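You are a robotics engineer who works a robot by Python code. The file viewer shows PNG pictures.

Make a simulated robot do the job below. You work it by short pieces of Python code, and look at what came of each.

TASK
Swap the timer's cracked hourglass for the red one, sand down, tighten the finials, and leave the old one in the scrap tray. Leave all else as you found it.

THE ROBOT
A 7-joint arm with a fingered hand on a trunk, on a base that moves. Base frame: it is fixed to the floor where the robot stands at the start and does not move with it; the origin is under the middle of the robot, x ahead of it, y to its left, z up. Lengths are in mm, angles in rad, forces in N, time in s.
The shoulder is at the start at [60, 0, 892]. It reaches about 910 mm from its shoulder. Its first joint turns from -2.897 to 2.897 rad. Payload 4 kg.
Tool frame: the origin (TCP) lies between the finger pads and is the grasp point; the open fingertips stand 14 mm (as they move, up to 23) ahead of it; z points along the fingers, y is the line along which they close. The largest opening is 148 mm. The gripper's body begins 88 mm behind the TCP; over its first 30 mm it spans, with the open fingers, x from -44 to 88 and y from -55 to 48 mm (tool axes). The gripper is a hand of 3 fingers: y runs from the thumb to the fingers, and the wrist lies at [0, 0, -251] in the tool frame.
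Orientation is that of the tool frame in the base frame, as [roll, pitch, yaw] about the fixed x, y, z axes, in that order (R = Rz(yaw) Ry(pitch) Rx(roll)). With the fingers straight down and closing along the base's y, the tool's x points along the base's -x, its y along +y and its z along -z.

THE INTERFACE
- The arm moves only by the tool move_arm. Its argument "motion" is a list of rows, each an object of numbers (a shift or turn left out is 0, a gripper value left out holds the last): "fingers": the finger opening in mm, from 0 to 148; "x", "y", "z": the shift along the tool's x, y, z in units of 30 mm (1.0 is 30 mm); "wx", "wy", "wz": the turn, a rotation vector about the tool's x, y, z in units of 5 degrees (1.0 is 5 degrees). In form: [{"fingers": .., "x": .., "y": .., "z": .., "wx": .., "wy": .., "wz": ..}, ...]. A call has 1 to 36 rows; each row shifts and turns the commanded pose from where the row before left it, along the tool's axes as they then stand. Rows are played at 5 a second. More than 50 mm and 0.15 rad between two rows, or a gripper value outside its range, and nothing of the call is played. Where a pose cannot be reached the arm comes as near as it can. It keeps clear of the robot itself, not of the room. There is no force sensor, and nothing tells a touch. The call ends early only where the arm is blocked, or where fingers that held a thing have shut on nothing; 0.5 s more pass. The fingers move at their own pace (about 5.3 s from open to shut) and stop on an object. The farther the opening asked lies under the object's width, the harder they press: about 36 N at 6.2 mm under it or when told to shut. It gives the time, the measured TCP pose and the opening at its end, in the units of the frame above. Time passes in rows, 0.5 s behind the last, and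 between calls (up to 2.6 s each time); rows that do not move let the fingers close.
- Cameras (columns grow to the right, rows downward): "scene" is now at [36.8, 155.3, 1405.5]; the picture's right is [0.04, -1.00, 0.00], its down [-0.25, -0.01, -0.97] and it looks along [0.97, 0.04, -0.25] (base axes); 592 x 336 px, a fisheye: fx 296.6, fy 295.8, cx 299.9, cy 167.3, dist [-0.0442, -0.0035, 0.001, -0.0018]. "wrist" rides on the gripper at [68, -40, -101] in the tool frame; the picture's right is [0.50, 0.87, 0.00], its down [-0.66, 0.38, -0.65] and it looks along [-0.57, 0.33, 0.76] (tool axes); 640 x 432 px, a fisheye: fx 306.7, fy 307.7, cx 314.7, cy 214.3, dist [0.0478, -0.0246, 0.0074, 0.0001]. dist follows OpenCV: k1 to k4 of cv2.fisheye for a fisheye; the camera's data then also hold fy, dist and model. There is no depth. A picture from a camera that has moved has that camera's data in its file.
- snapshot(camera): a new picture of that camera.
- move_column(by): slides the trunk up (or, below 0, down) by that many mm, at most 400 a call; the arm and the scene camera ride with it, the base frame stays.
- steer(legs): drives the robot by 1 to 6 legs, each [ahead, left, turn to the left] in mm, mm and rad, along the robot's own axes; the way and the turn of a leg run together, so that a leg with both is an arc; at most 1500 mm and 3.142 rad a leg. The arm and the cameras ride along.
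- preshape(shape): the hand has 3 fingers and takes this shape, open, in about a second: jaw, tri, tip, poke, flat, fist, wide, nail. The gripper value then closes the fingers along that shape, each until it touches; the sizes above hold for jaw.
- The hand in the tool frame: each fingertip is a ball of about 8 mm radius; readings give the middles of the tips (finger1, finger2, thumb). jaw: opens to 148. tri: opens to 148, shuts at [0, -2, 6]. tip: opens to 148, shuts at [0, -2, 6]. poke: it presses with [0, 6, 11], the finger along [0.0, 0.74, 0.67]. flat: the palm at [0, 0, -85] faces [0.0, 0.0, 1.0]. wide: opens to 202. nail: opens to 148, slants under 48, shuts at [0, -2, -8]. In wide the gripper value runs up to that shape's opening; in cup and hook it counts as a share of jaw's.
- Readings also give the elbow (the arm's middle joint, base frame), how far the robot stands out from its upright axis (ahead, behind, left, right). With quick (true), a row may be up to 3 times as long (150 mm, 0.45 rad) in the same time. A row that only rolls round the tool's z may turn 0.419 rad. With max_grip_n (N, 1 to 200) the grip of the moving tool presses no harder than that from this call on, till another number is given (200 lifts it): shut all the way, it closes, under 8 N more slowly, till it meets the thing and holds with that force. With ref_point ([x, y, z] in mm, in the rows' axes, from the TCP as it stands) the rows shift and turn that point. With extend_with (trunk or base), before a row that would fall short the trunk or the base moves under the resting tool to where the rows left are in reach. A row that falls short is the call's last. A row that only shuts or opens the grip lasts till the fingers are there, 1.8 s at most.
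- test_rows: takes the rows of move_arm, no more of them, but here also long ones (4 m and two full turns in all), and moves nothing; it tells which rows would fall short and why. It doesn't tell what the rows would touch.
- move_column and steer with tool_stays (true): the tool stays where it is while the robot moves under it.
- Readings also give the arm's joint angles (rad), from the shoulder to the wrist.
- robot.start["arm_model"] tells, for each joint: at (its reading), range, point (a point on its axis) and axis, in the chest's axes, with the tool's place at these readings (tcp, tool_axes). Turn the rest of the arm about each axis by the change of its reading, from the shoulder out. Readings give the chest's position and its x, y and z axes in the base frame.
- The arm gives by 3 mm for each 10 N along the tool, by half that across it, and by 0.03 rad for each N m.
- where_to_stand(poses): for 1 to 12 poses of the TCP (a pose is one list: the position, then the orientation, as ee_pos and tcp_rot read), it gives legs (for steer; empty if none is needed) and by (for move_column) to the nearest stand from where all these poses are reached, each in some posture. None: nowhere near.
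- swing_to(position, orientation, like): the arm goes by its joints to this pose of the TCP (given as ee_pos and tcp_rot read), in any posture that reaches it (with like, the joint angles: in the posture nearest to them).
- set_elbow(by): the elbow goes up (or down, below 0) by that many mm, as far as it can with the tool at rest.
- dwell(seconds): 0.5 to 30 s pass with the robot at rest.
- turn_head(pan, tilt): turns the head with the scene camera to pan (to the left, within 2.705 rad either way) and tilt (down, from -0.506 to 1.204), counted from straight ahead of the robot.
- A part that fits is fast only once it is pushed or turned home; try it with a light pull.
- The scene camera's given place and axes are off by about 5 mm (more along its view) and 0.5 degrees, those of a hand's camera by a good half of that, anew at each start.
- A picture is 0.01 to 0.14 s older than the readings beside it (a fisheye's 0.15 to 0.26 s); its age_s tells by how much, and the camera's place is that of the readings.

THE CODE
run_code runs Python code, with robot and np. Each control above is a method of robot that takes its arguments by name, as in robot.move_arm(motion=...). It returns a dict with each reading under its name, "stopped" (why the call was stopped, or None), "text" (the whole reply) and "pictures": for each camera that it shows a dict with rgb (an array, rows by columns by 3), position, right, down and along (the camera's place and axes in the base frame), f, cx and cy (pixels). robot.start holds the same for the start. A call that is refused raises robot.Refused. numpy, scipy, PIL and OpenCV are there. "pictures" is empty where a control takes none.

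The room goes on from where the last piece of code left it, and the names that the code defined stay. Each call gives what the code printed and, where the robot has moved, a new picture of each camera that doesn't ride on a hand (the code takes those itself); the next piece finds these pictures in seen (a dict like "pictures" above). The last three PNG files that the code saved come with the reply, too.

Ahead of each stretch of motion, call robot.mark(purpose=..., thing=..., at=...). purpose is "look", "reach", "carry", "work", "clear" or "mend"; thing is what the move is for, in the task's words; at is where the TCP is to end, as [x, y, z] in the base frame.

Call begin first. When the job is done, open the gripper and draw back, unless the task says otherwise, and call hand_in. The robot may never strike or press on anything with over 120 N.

Request:
begin()

```text
The code runs in /workdir/runs/start0.
clock: 0.0
ee_pos: [376.4, 279.3, 1112.6]
tcp_rot: [-3.14, 0.001, 3.141]
width: 147.6
shape: jaw
fingertips: [[71.6, 40.5, 6.3], [-71.1, 40.3, 5.6], [-0.1, -81.7, 6.3]]
joint angles: [-0.555, 0.325, 0.283, 0.841, -0.098, 1.986, -0.785]
elbow: [176.7, 82.5, 1199.9]
trunk travel left (down, up): [-327.0, 263.0]
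robot x, y, heading: [-0.6, 2.5, -0.0]
stands out: [458.0, 296.0, 333.0, 261.0]
chest position: [-1.0, -0.8, 892.4]
chest axes: [[1.0, 0.0, 0.0], [0.0, 1.0, -0.0001], [0.0, 0.0001, 1.0]]
head pan, tilt: [0.044, 0.258]
at 0 s; pictures: scene
```

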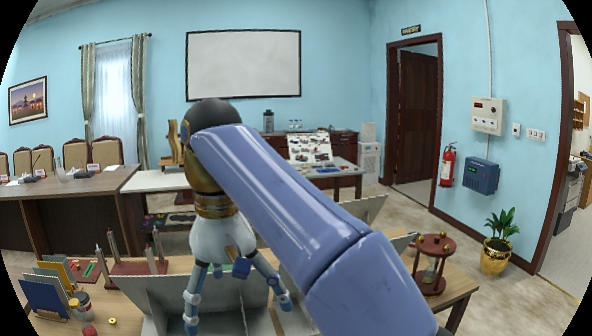

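```python
import numpy as np, cv2
from PIL import Image
print({k:(v if k not in('pictures',) else list(v.keys())) for k,v in robot.start.items()})
r=robot.snapshot(camera='wrist'); w=r['pictures']['wrist']
print({k:v for k,v in w.items() if k!='rgb'})
Image.fromarray(w['rgb']).resize((1280,864),Image.LANCZOS).save('w.png')
r=robot.snapshot(camera='scene'); s=r['pictures']['scene']
print({k:v for k,v in s.items() if k!='rgb'})
Image.fromarray(s['rgb']).resize((1776,1008),Image.LANCZOS).save('s.png')
```

```text
{'stopped': None, 'text': 'clock: 0.0\nee_pos: [376.4, 279.3, 1112.6]\ntcp_rot: [-3.14, 0.001, 3.141]\nwidth: 147.6\nshape: jaw\nfingertips: [[71.6, 40.5, 6.3], [-71.1, 40.3, 5.6], [-0.1, -81.7, 6.3]]\njoint angles: [-0.555, 0.325, 0.283, 0.841, -0.098, 1.986, -0.785]\nelbow: [176.7, 82.5, 1199.9]\ntrunk travel left (down, up): [-327.0, 263.0]\nrobot x, y, heading: [-0.6, 2.5, -0.0]\nstands out: [458.0, 296.0, 333.0, 261.0]\nchest position: [-1.0, -0.8, 892.4]\nchest axes: [[1.0, 0.0, 0.0], [0.0, 1.0, -0.0001], [0.0, 0.0001, 1.0]]\nhead pan, tilt: [0.044, 0.258]', 'clock': 0.0, 'ee_pos': [376.4, 279.3, 1112.6], 'tcp_rot': [-3.14, 0.001, 3.141], 'width': 147.6, 'shape': 'jaw', 'fingertips': [[71.6, 40.5, 6.3], [-71.1, 40.3, 5.6], [-0.1, -81.7, 6.3]], 'joint angles': [-0.555, 0.325, 0.283, 0.841, -0.098, 1.986, -0.785], 'elbow': [176.7, 82.5, 1199.9], 'trunk travel left (down, up)': [-327.0, 263.0], 'robot x, y, heading': [-0.6, 2.5, -0.0], 'stands out': [458.0, 296.0, 333.0, 261.0], 'chest position': [-1.0, -0.8, 892.4], 'chest axes': [[1.0, 0.0, 0.0], [0.0, 1.0, -0.0001], [0.0, 0.0001, 1.0]], 'head pan, tilt': [0.044, 0.258], 'pictures': ['scene', 'wrist'], 'arm_model': {'at': [-0.55554, 0.32428, 0.28292, 0.84142, -0.09739, 1.98636, -0.78557], 'range': [[-2.86234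, 2.86234], [-1.46608, 2.05949], [-2.56563, 2.56563], [0.03491, 2.56563], [-2.86234, 2.86234], [-2.00713, 2.00713], [-3.00197, 3.00197]], 'point': [[60.0, -0.1, -161.7], [60.0, -0.1, 0.2], [87.3, 16.8, 95.9], [173.9, 82.6, 308.1], [233.1, 136.6, 383.1], [375.4, 278.8, 471.9], [375.4, 278.8, 401.9]], 'axis': [[0.0, 0.0001, -1.0], [-0.5274, 0.8496, 0.0001], [0.2707, 0.1679, 0.9479], [-0.7312, 0.6763, 0.089], [0.6472, 0.6466, 0.4037], [-0.7068, 0.7074, 0.0001], [0.0, 0.0001, -1.0]], 'slides': [False, False, False, False, False, False, False], 'tcp': [375.4, 278.8, 221.2], 'tool_axes': [[-1.0, 0.0002, 0.0], [0.0002, 1.0, 0.0001], [0.0, 0.0001, -1.0]]}}
{'position': array([ 305.9,  239.4, 1214.1]), 'right': array([-0.4994,  0.8663,  0.0009]), 'down': array([0.6567, 0.3779, 0.6526]), 'along': array([ 0.565 ,  0.3265, -0.7576]), 'f': 306.7, 'cx': 314.7, 'cy': 214.3, 'fy': 307.7, 'dist': array([ 0.0478, -0.0246,  0.0074,  0.0001]), 'model': 'fisheye', 'age_s': 0.2}
{'position': array([  36.8,  155.3, 1405.5]), 'right': array([ 4.290e-02, -9.991e-01,  1.000e-04]), 'down': array([-0.2547, -0.0111, -0.967 ]), 'along': array([ 0.9661,  0.0415, -0.2549]), 'f': 296.6, 'cx': 299.9, 'cy': 167.3, 'fy': 295.8, 'dist': array([-0.0442, -0.0035,  0.001 , -0.0018]), 'model': 'fisheye', 'age_s': 0.247}
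at 0 s; pictures: w.png, s.png
```

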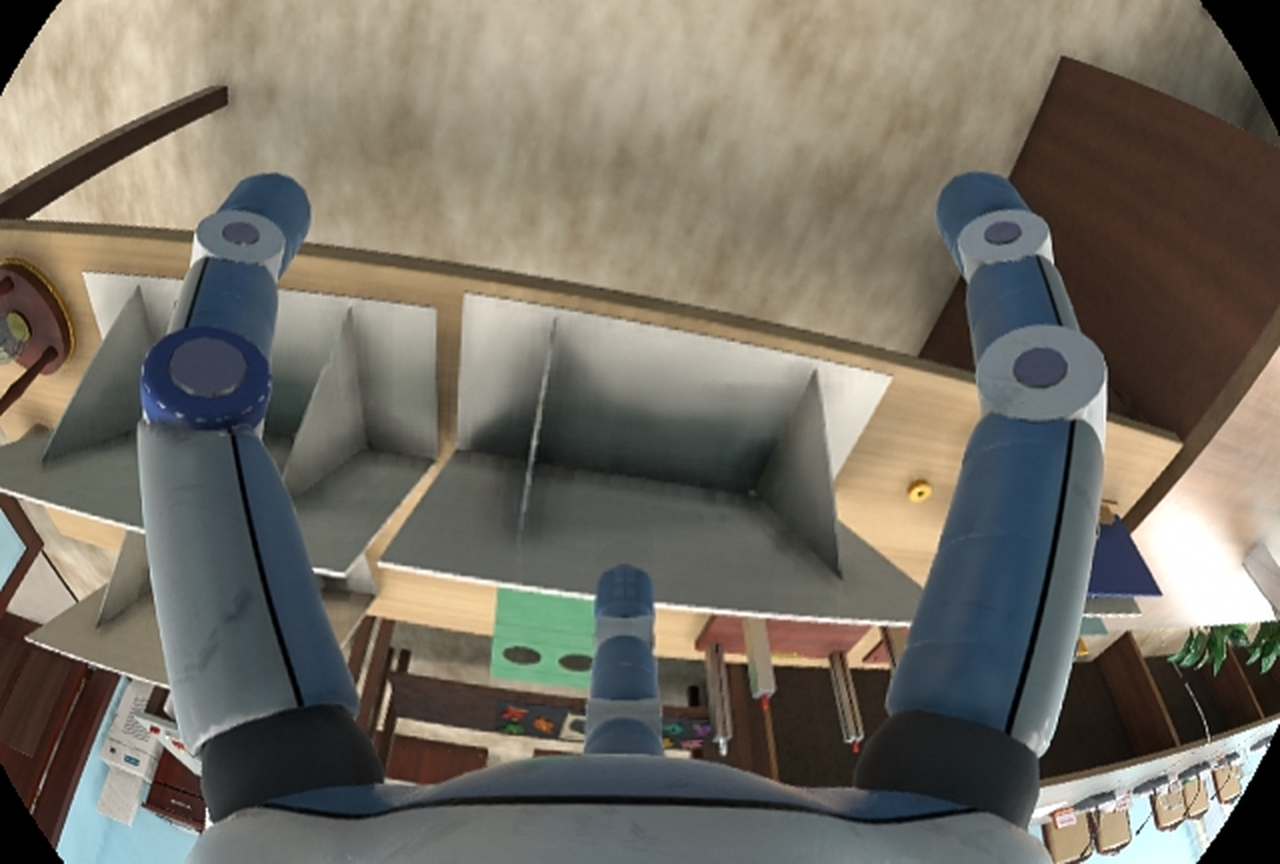

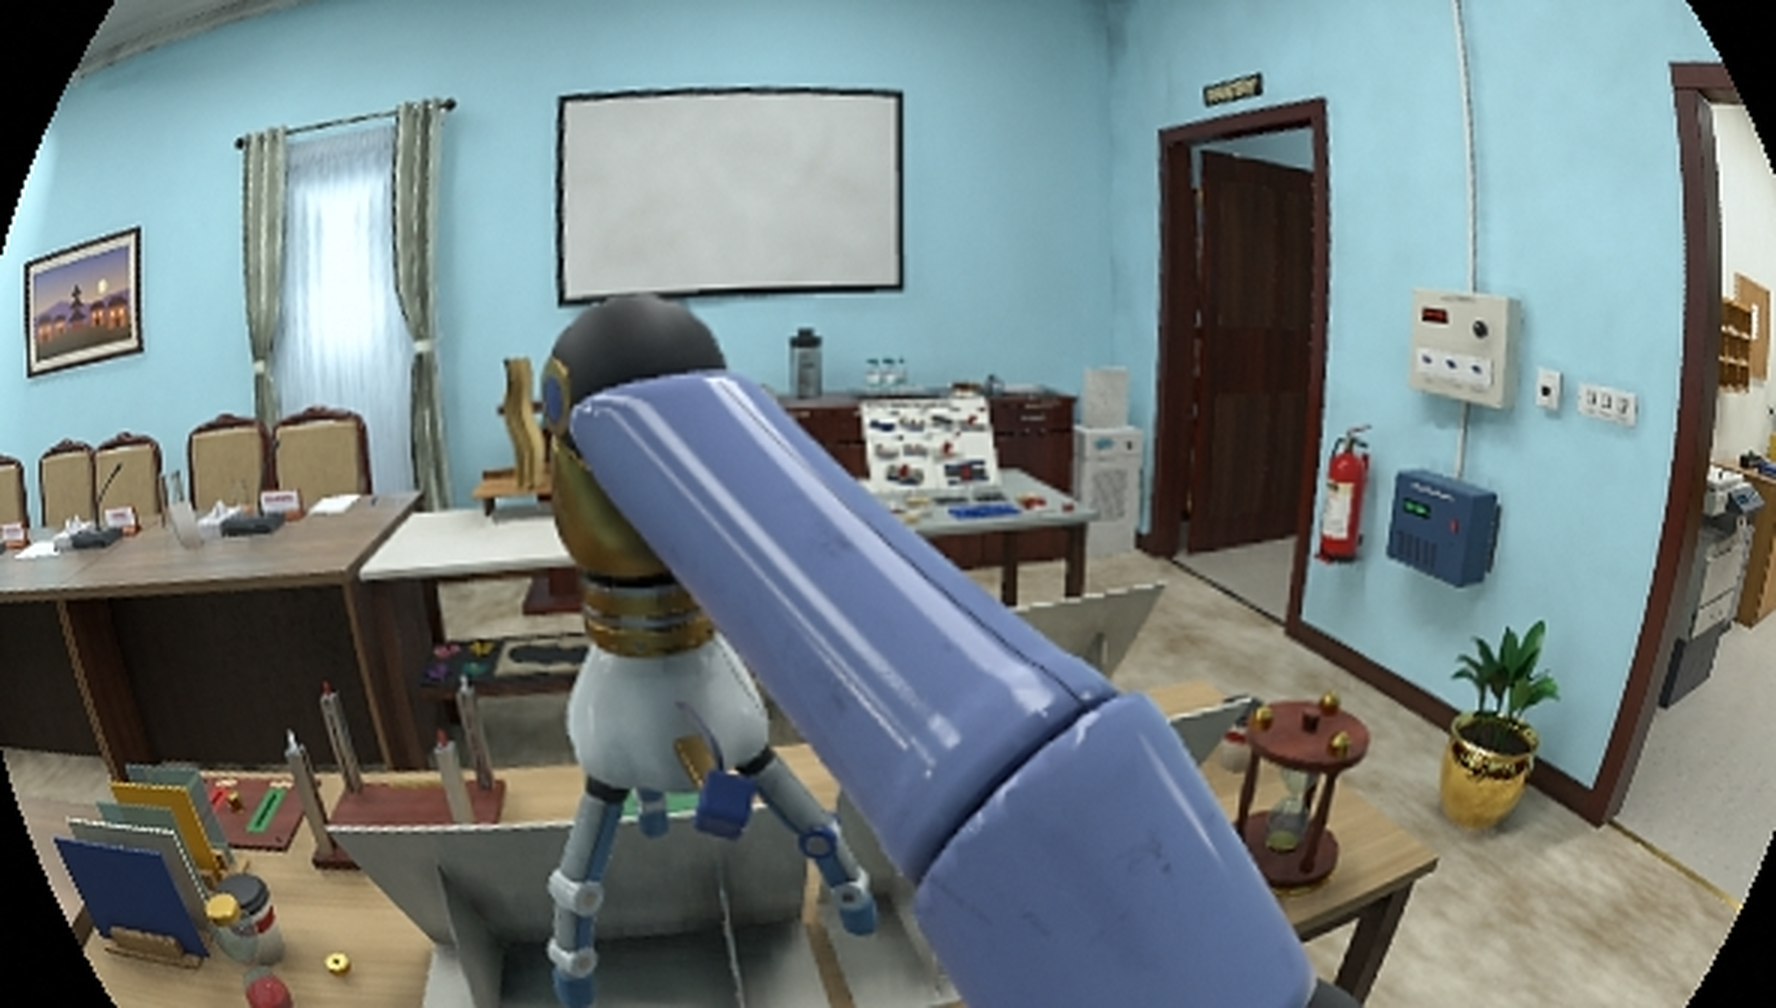

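```python
from scipy.spatial.transform import Rotation as Rot
def ray(p,u,v):
    K=np.array([[p['f'],0,p['cx']],[0,p['fy'],p['cy']],[0,0,1.]])
    x=(u-p['cx'])/p['f']; y=(v-p['cy'])/p['fy']; td=np.hypot(x,y); k=p['dist']
    t=td
    for i in range(30):
        f=t*(1+k[0]*t**2+k[1]*t**4+k[2]*t**6+k[3]*t**8)-td
        t-=f/(1+3*k[0]*t**2+5*k[1]*t**4+7*k[2]*t**6+9*k[3]*t**8)
    s=np.sin(t)/max(td,1e-9)
    d=x*s*np.array(p['right'])+y*s*np.array(p['down'])+np.cos(t)*np.array(p['along'])
    return d/np.linalg.norm(d)
def proj(p,P):
    P=np.atleast_2d(np.array(P,float))-p['position']
    x=P@p['right'];y=P@p['down'];z=P@p['along'];r=np.hypot(x,y);t=np.arctan2(r,z);k=p['dist']
    td=t*(1+k[0]*t**2+k[1]*t**4+k[2]*t**6+k[3]*t**8)
    return np.stack([p['cx']+p['f']*td*x/np.maximum(r,1e-9),p['cy']+p['fy']*td*y/np.maximum(r,1e-9)],1).squeeze()
def onz(p,u,v,z):
    d=ray(p,u,v); return p['position']+d*(z-p['position'][2])/d[2]
def tri(obs):
    A=np.zeros((3,3));b=np.zeros(3)
    for p,u,v in obs:
        d=ray(p,u,v);M=np.eye(3)-np.outer(d,d);A+=M;b+=M@p['position']
    X=np.linalg.solve(A,b)
    return X,[np.round(proj(p,X)-[u,v],1) for p,u,v in obs]
def save(p,name,box=None,sc=3,grid=False):
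    im=p['rgb'] if isinstance(p,dict) else p
    if box is None: box=(0,0,im.shape[1],im.shape[0])
    x0,y0,x1,y1=box
    c=np.array(Image.fromarray(im[y0:y1,x0:x1].astype(np.uint8)).resize((int((x1-x0)*sc),int((y1-y0)*sc)),Image.BICUBIC))
    if grid:
        for x in range((x0//grid+1)*grid,x1,grid):
            X=int((x-x0+.5)*sc); cv2.line(c,(X,0),(X,8),(255,255,0),1); cv2.putText(c,str(x),(X-12,22),0,.4,(255,255,0),1)
        for y in range((y0//grid+1)*grid,y1,grid):
            Y=int((y-y0+.5)*sc); cv2.line(c,(0,Y),(8,Y),(255,255,0),1); cv2.putText(c,str(y),(10,Y+4),0,.4,(255,255,0),1)
    Image.fromarray(c).save(name)
def snap(cam,n=1):
    ps=[robot.snapshot(camera=cam)['pictures'][cam] for i in range(n)]
    p=dict(ps[-1]); p['rgb']=np.mean([q['rgb'].astype(float) for q in ps],0).round().astype(np.uint8); return p
S0=s;W0=w
robot.mark(purpose='look',thing='timer, red hourglass and scrap tray',at=[376,279,1113])
r=robot.turn_head(pan=-0.45,tilt=0.65); print(r['text'])
S1=snap('scene',4); save(S1,'s.png')
```

```text
clock: 1.3
ee_pos: [376.4, 279.2, 1112.6]
tcp_rot: [-3.14, 0.001, 3.141]
width: 147.6
shape: jaw
fingertips: [[71.6, 40.5, 6.3], [-71.1, 40.3, 5.6], [-0.1, -81.7, 6.3]]
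joint angles: [-0.555, 0.325, 0.283, 0.841, -0.098, 1.986, -0.785]
elbow: [176.7, 82.5, 1199.9]
trunk travel left (down, up): [-327.0, 263.0]
robot x, y, heading: [-0.6, 2.5, -0.0]
stands out: [458.0, 285.0, 333.0, 261.0]
chest position: [-1.0, -0.8, 892.4]
chest axes: [[1.0, 0.0, 0.0], [0.0, 1.0, -0.0001], [0.0, 0.0001, 1.0]]
head pan, tilt: [-0.449, 0.648]
at 1 s; pictures: scene, s.png
```

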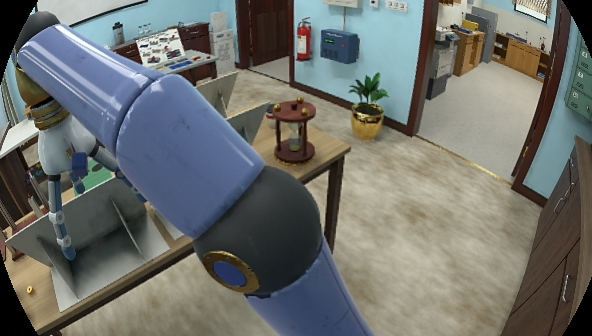

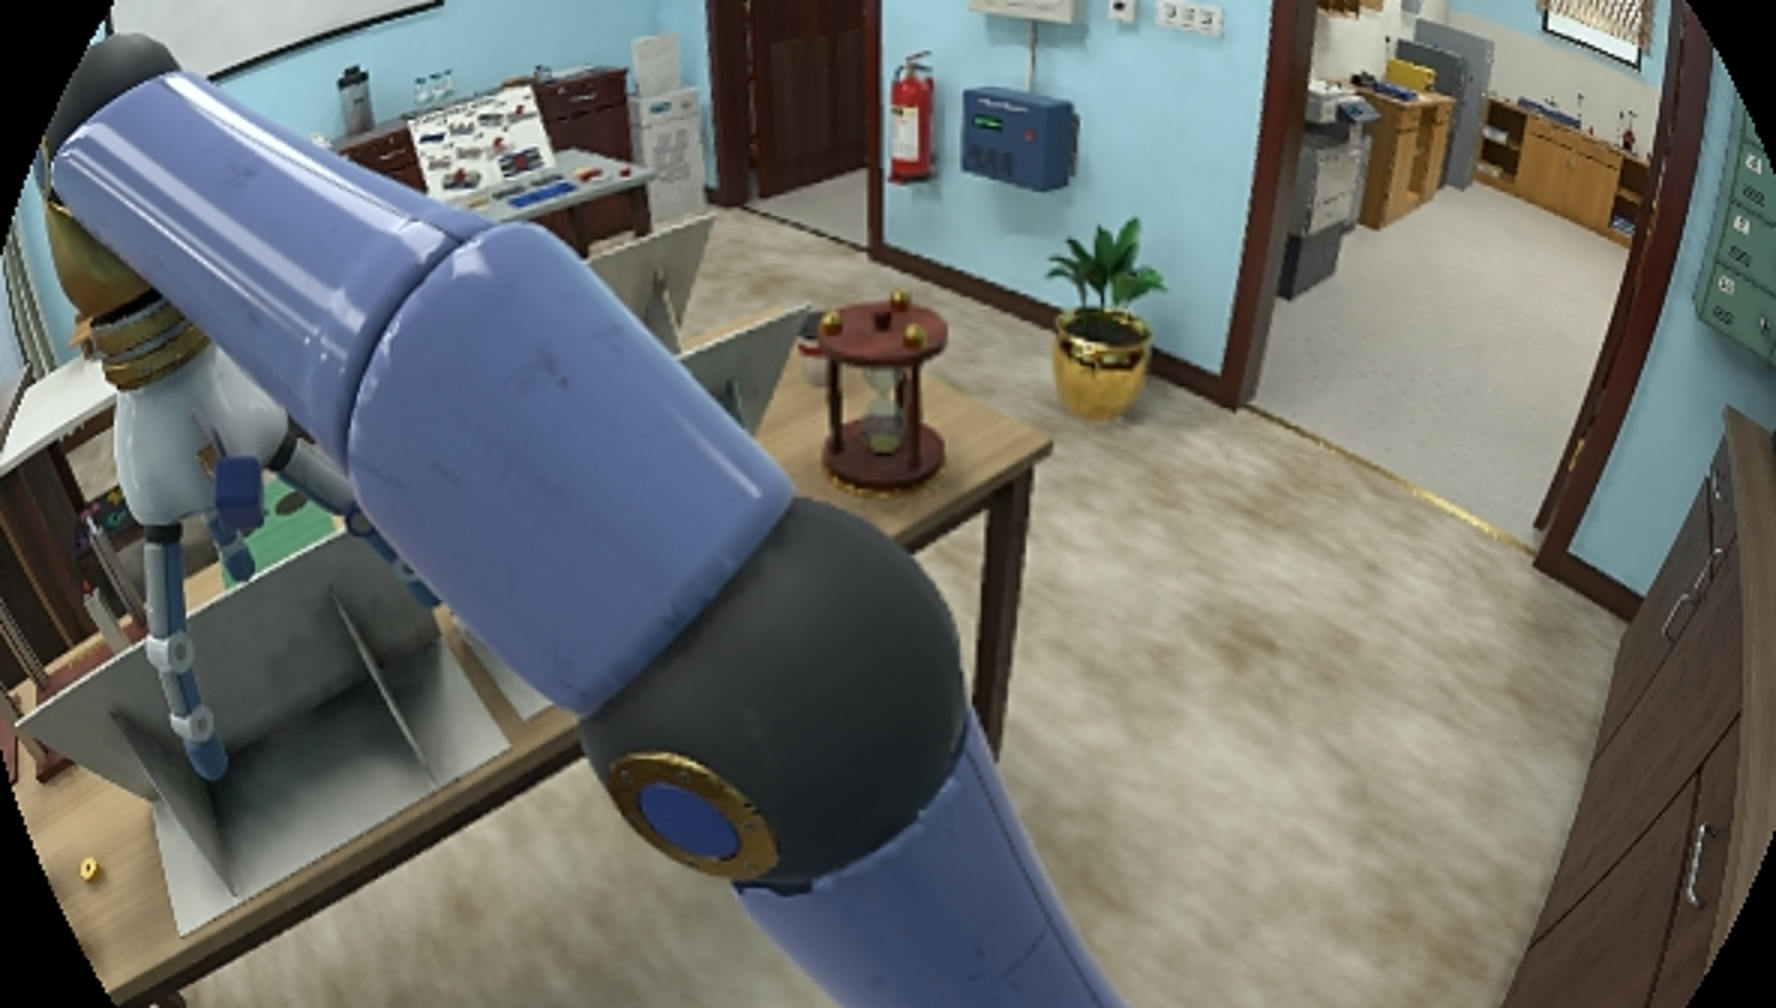

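```python
def a(p,u,v,sc): return (p,(u+.5)/sc-.5,(v+.5)/sc-.5)
print('nut',tri([a(W0,919,490,2),a(S0,338,963,3),a(S1,90,868,3)]))
print('screen base corner L',tri([a(W0,892,377,2),a(S1,183,935,3)]))
print('screen base corner R',tri([a(W0,465,294,2),a(S1,511,748,3)]))
print('screen2 top R',tri([a(S0,1250,700,3),a(S1,808,307,3)]))
print('screen3 top R',tri([a(W0,27,640,2),a(S0,1165,585,3),a(S1,714,214,3)]))
print(S1['position'])
save(S0,'a.png',(0,180,300,336),6,20);save(S0,'b.png',(300,160,520,336),7,20);save(W0,'c.png',(0,100,320,432),4,20)
```

```text
nut (array([578.52743843, 817.23363591, 720.54576387]), [array([ 0.6, -0.3]), array([-1.1, -0.9]), array([ 1.3, -0.1])])
screen base corner L (array([480.17679403, 665.87961712, 707.48269342]), [array([0.3, 0.3]), array([0.3, 0.1])])
screen base corner R (array([601.0769442 , 242.19207561, 726.62151328]), [array([ 2.2, -0.7]), array([ 0.7, -1.2])])
screen2 top R (array([ 768.33484351, -149.5031228 , 1015.47385584]), [array([-0.7,  1. ]), array([ 0.5, -1.1])])
screen3 top R (array([1139.8353214 , -151.75864359, 1003.69201015]), [array([-0.1, -0.3]), array([-0.5,  0. ]), array([ 0.3, -0.3])])
[  20.8  112.3 1368.6]
at 1 s; pictures: a.png, b.png, c.png
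```

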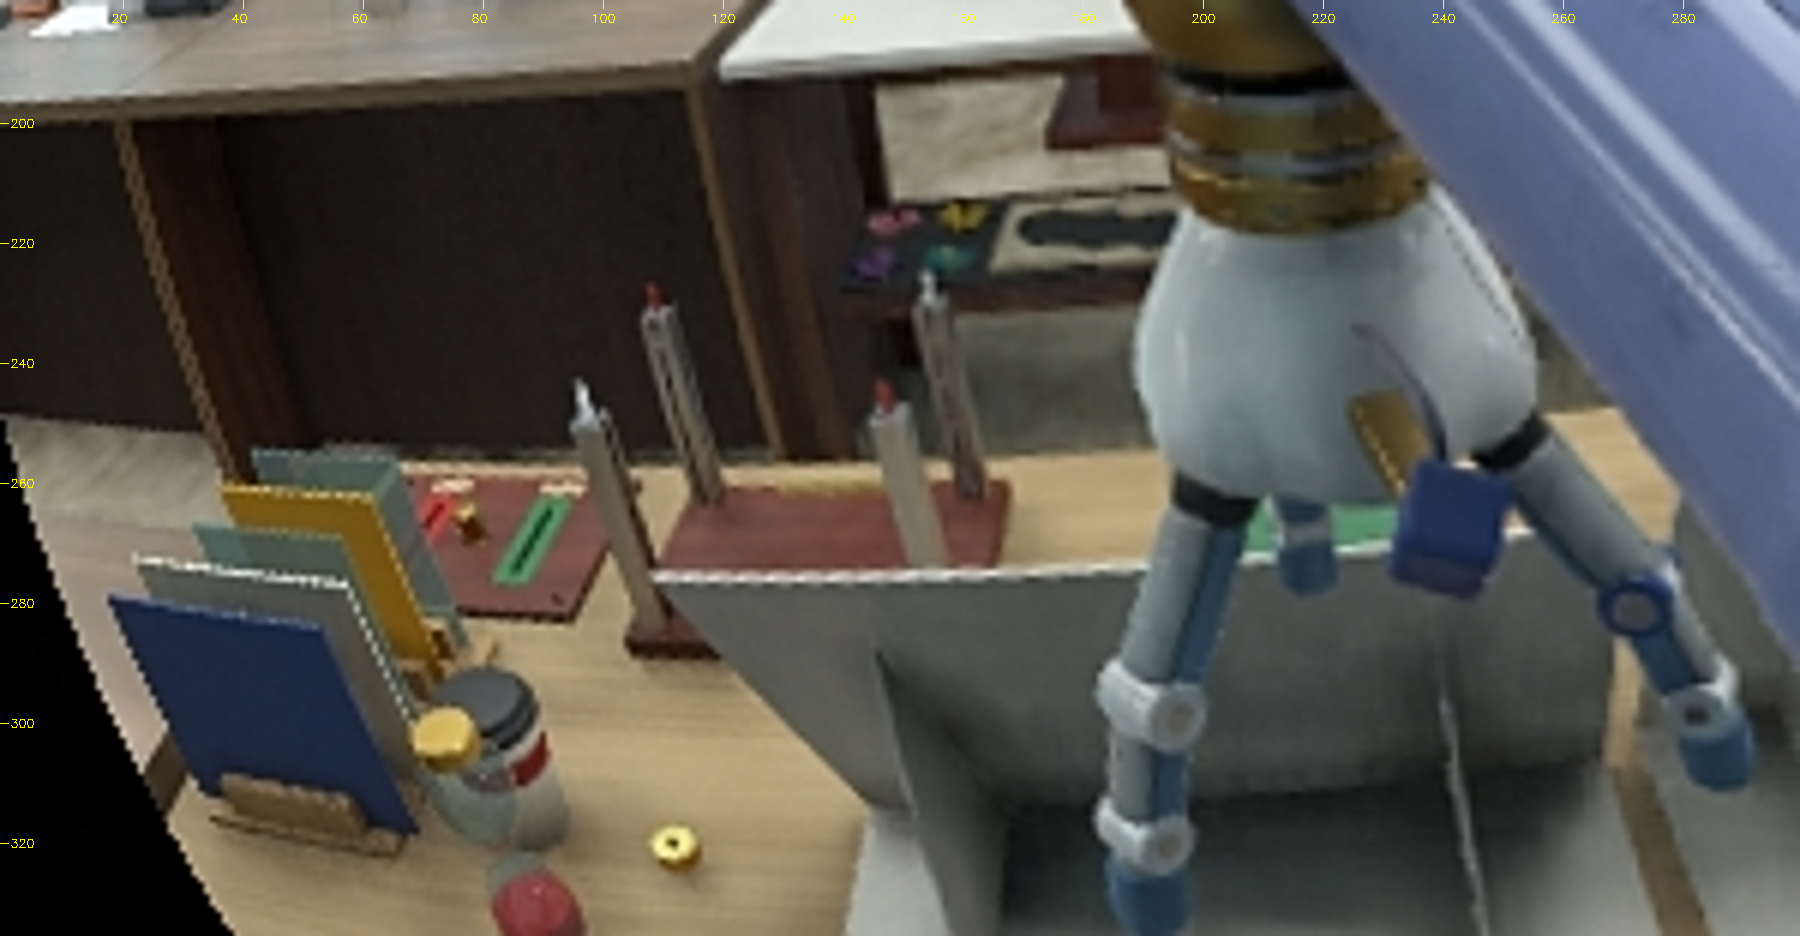

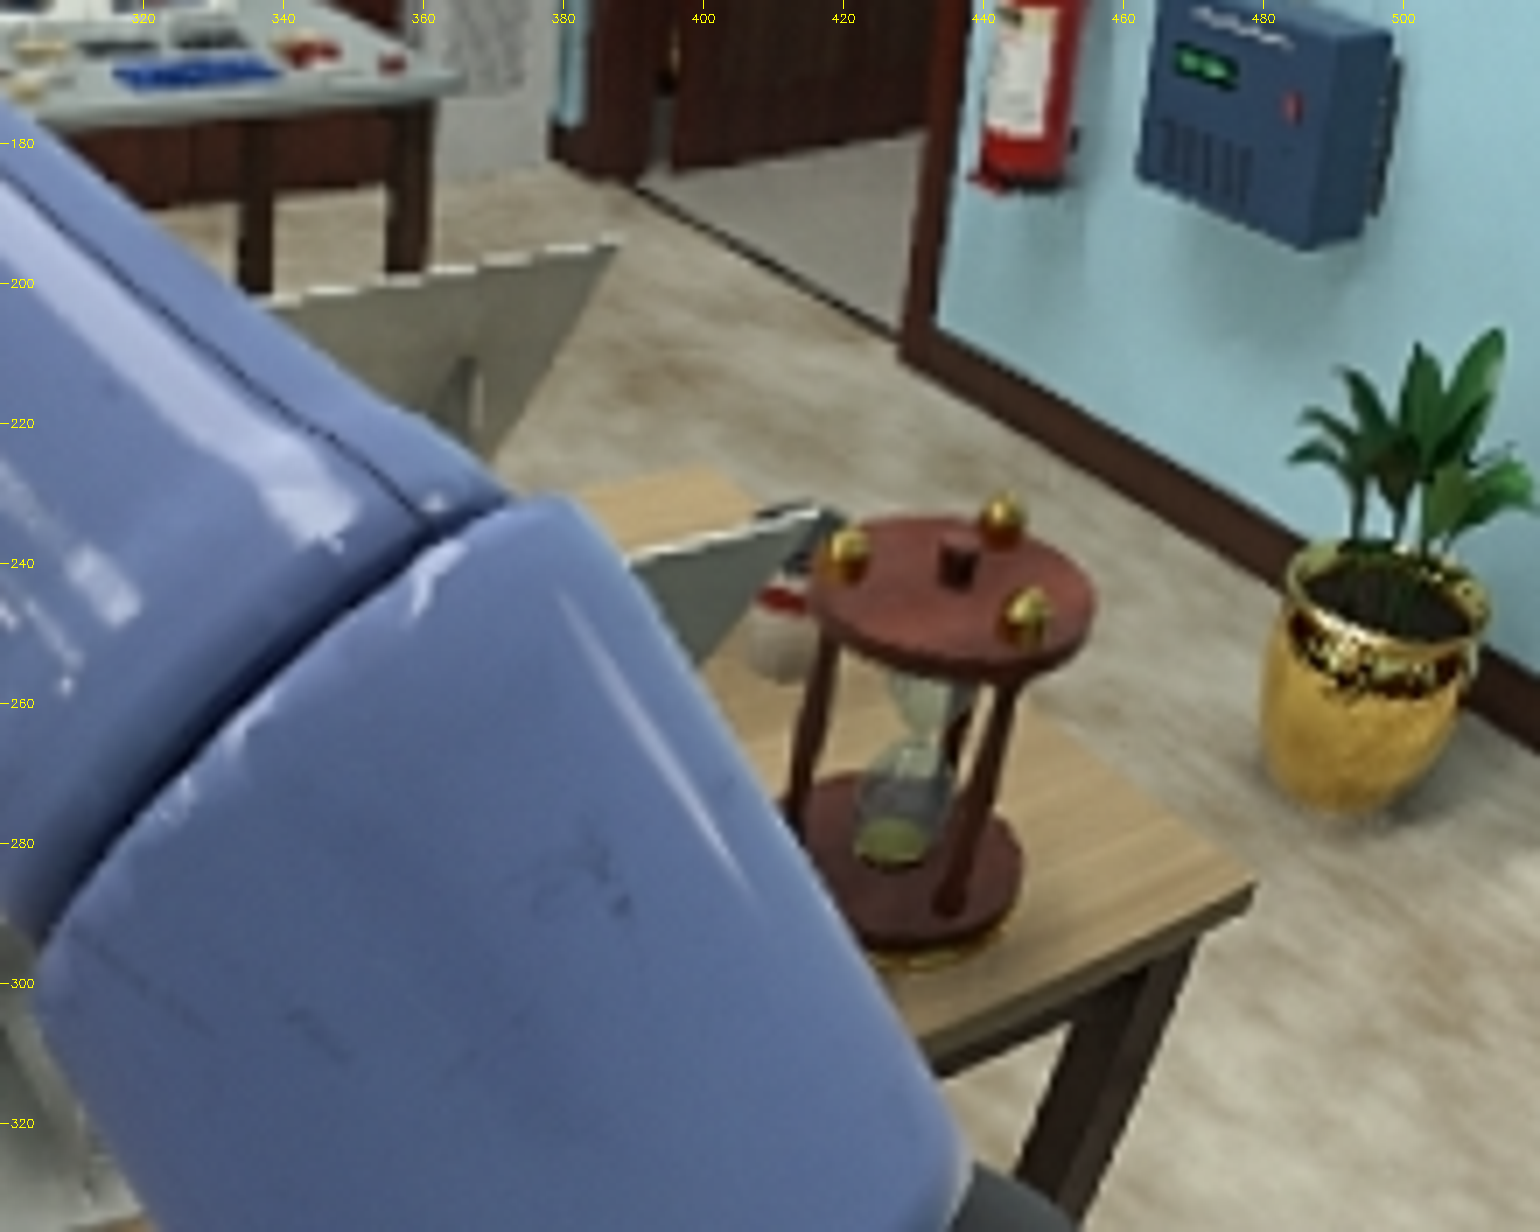

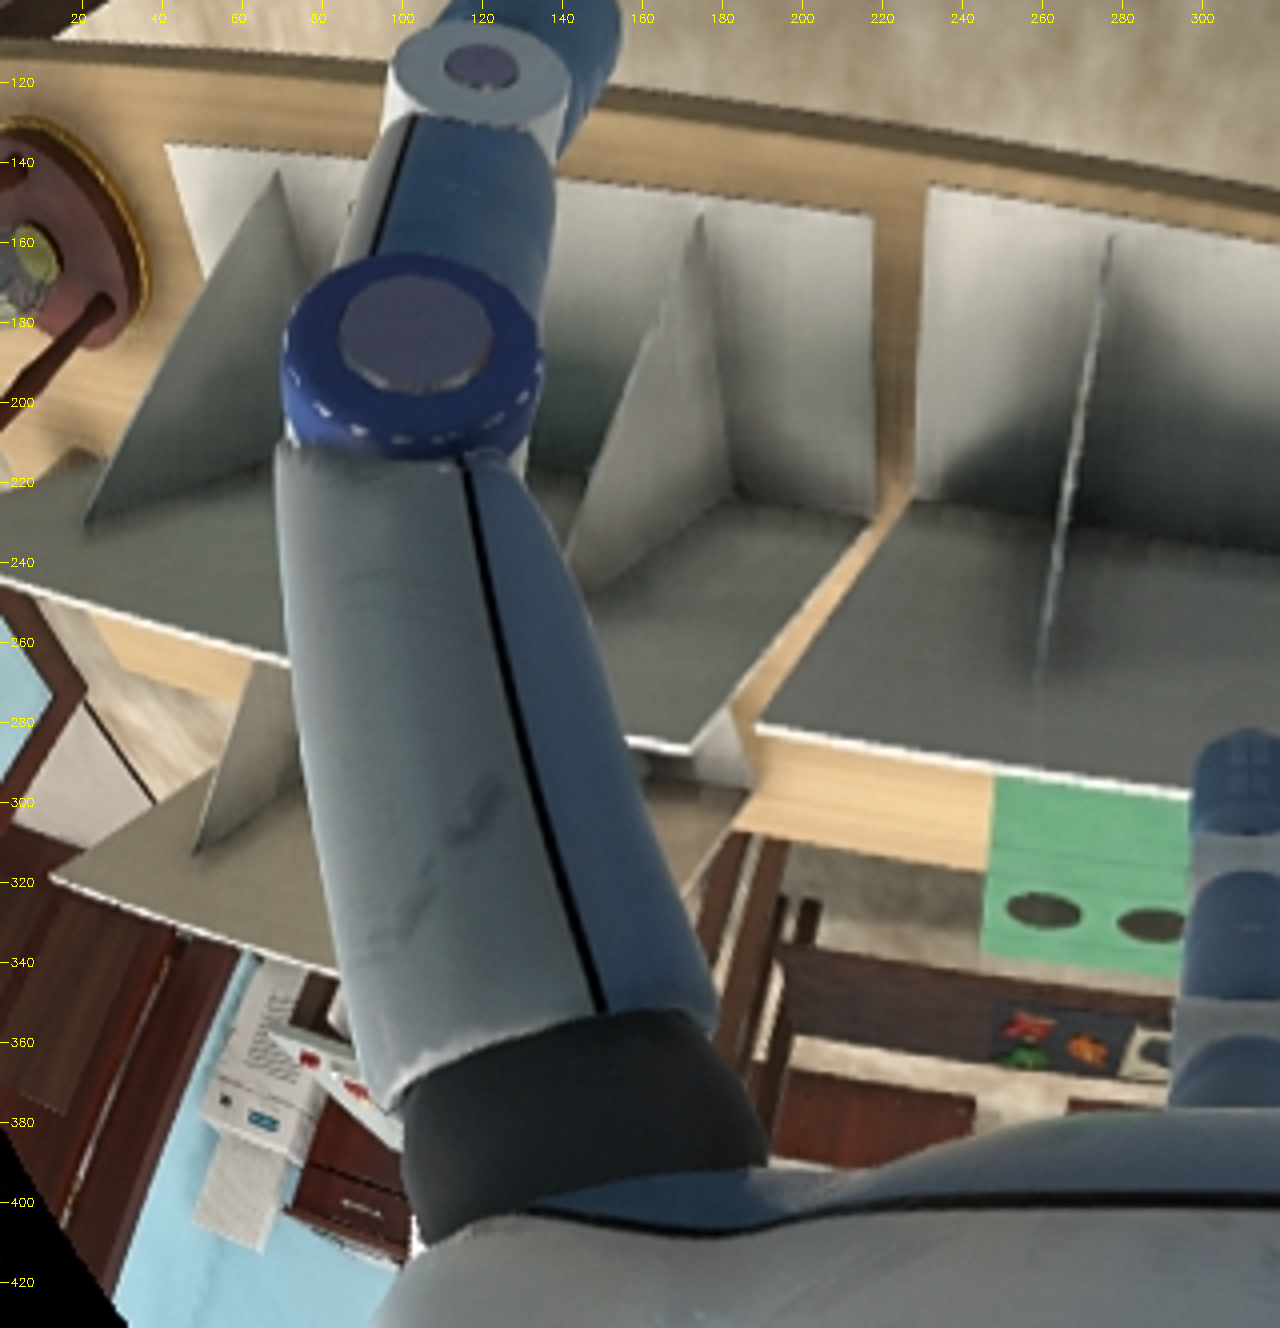

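```python
r=robot.turn_head(pan=0.85,tilt=0.6)
S2=snap('scene',4); save(S2,'s.png')
```

```text
at 3 s; pictures: scene, s.png
```

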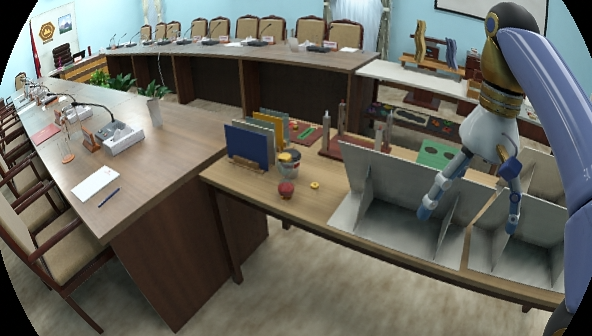

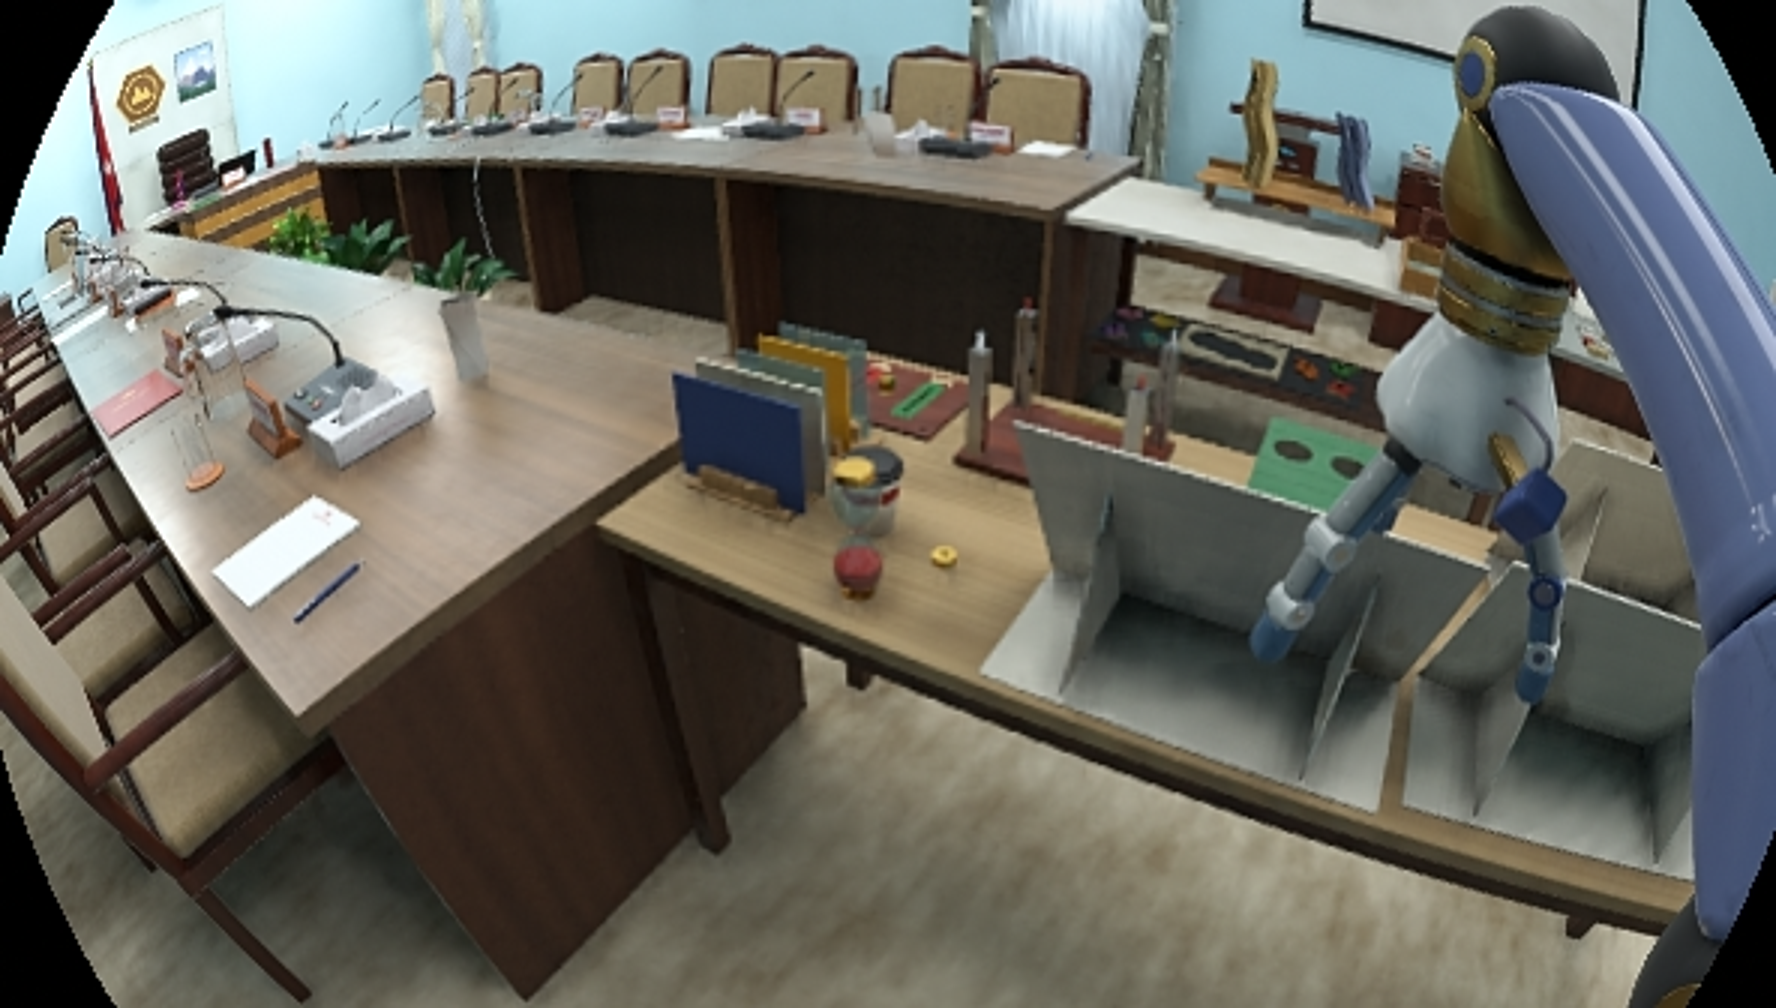

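```python
S2=snap('scene',10)
save(S2,'a.png',(250,130,340,220),12,10);save(S2,'b.png',(350,10,520,190),7,20);save(S0,'c.png',(270,100,390,200),10,20)
```

```text
at 3 s; pictures: a.png, b.png, c.png
```

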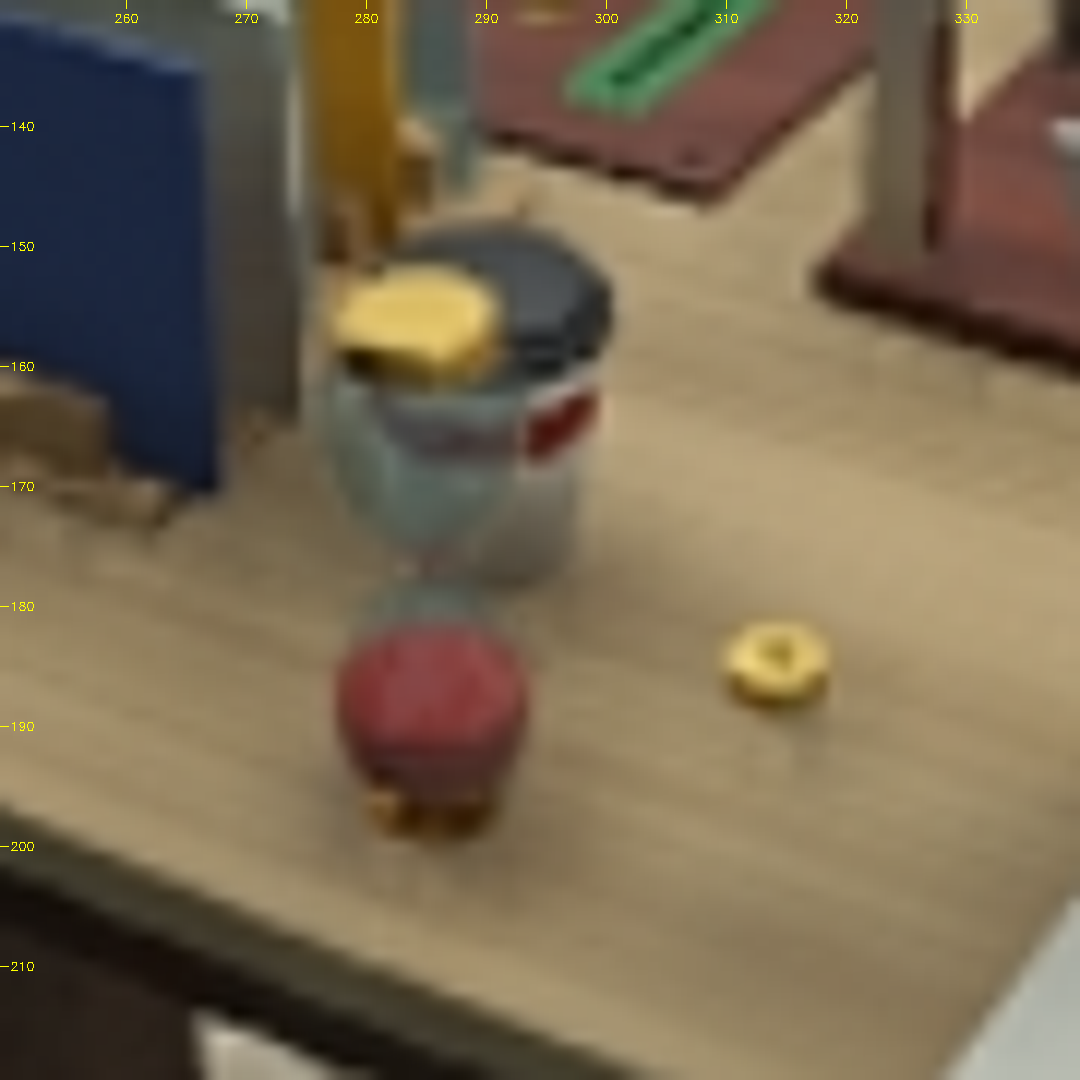

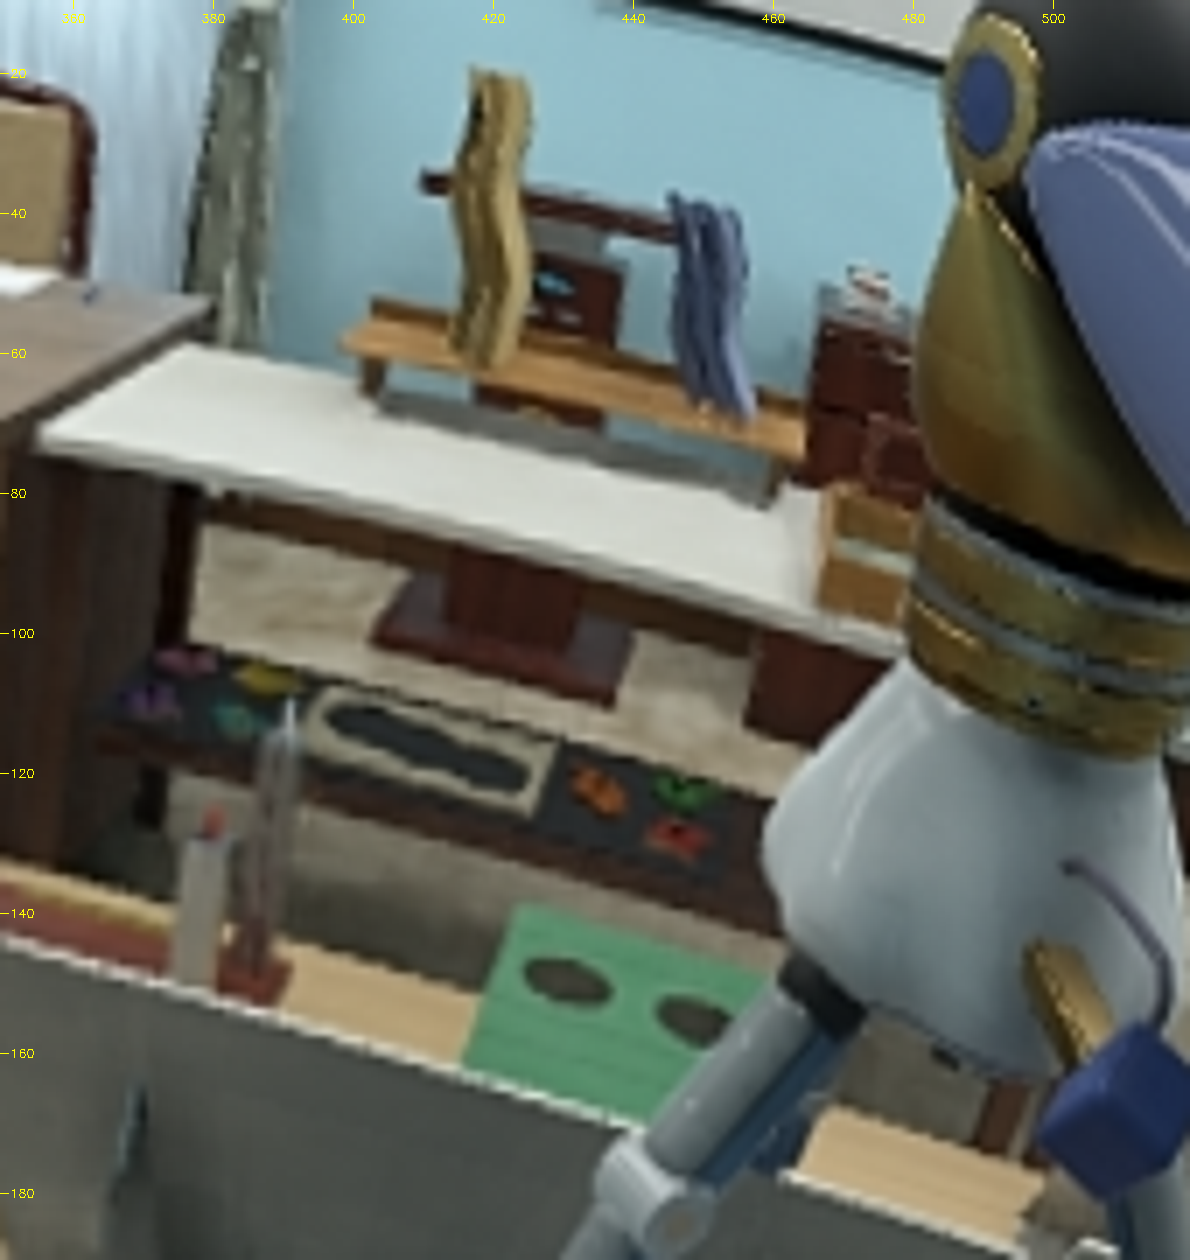

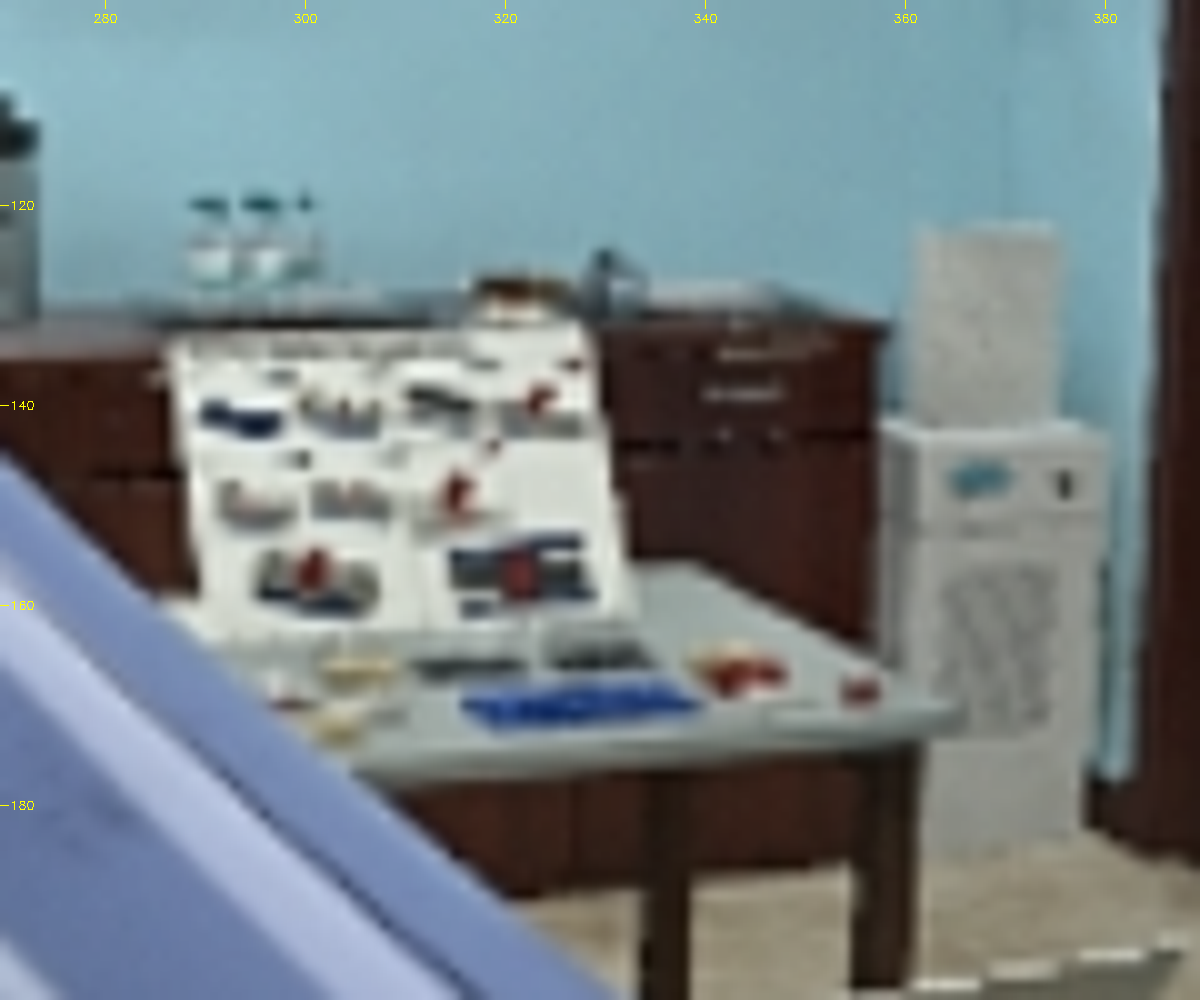

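```python
Z=715
def oz(p,u,v,sc,z): return np.round(onz(*a(p,u,v,sc),z))
print('front right',oz(S1,1053,442,3,Z),oz(S0,1437,860,3,Z))
print('front left',oz(S2,598,520,3,Z),oz(W0,1183,443,2,Z))
print('back right',oz(S0,1203,680,3,Z))
print('back edge',oz(S0,520,768,3,Z),oz(S2,1250,455,3,Z))
print('timer base',oz(S1,884,468,3,Z))
print('red',oz(S2,857,592,3,Z))
print('jar',oz(S2,878,522,3,Z), 'jar2',oz(S1,818,375,3,Z))
print('screen2 foot',oz(W0,83,272,2,Z),oz(W0,435,308,2,Z),oz(W0,437,458,2,Z))
print('leg right',oz(W0,227,97,2,0),'leg left',oz(S2,715,850,3,0))
print('conf table foot',oz(S2,525,1000,3,0),oz(W0,1062,57,2,0),oz(S2,803,705,3,0), 'top corner',oz(S2,300,715,3,760))
print('cabinet',oz(S1,1515,1000,3,0),oz(S1,1640,620,3,0))
print('plant',oz(S1,1098,412,3,0),'wall',oz(S1,1235,407,3,0),oz(S1,870,258,3,0),oz(S1,1535,565,3,0))
print('white table',oz(S2,1066,215,3,750),oz(S2,1440,310,3,750))
save(S1,'a.png',(250,85,330,175),12,10)
```

```text
front right [ 834. -508.  715.] [ 838. -517.  715.]
front left [ 304. 1176.  715.] [ 294. 1177.  715.]
back right [1429. -328.  715.]
back edge [1064.  772.  715.] [1116.  688.  715.]
timer base [ 876. -275.  715.]
red [476. 838. 715.]
jar [583. 928. 715.] jar2 [1146. -289.  715.]
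screen2 foot [ 784. -197.  715.] [639. 218. 715.] [827. 283. 715.]
leg right [ 838. -430.    0.] leg left [ 324. 1104.    0.]
conf table foot [-135. 1026.    0.] [-125. 1034.    0.] [ 674. 1297.    0.] top corner [-157. 1012.  760.]
cabinet [ -180. -1026.     0.] [  216. -2357.     0.]
plant [ 1805. -1409.     0.] wall [ 1647. -1855.     0.] [ 3251. -1298.     0.] [  592. -2189.     0.]
white table [1804. 1621.  750.] [2106.  668.  750.]
at 3 s; pictures: a.png
```

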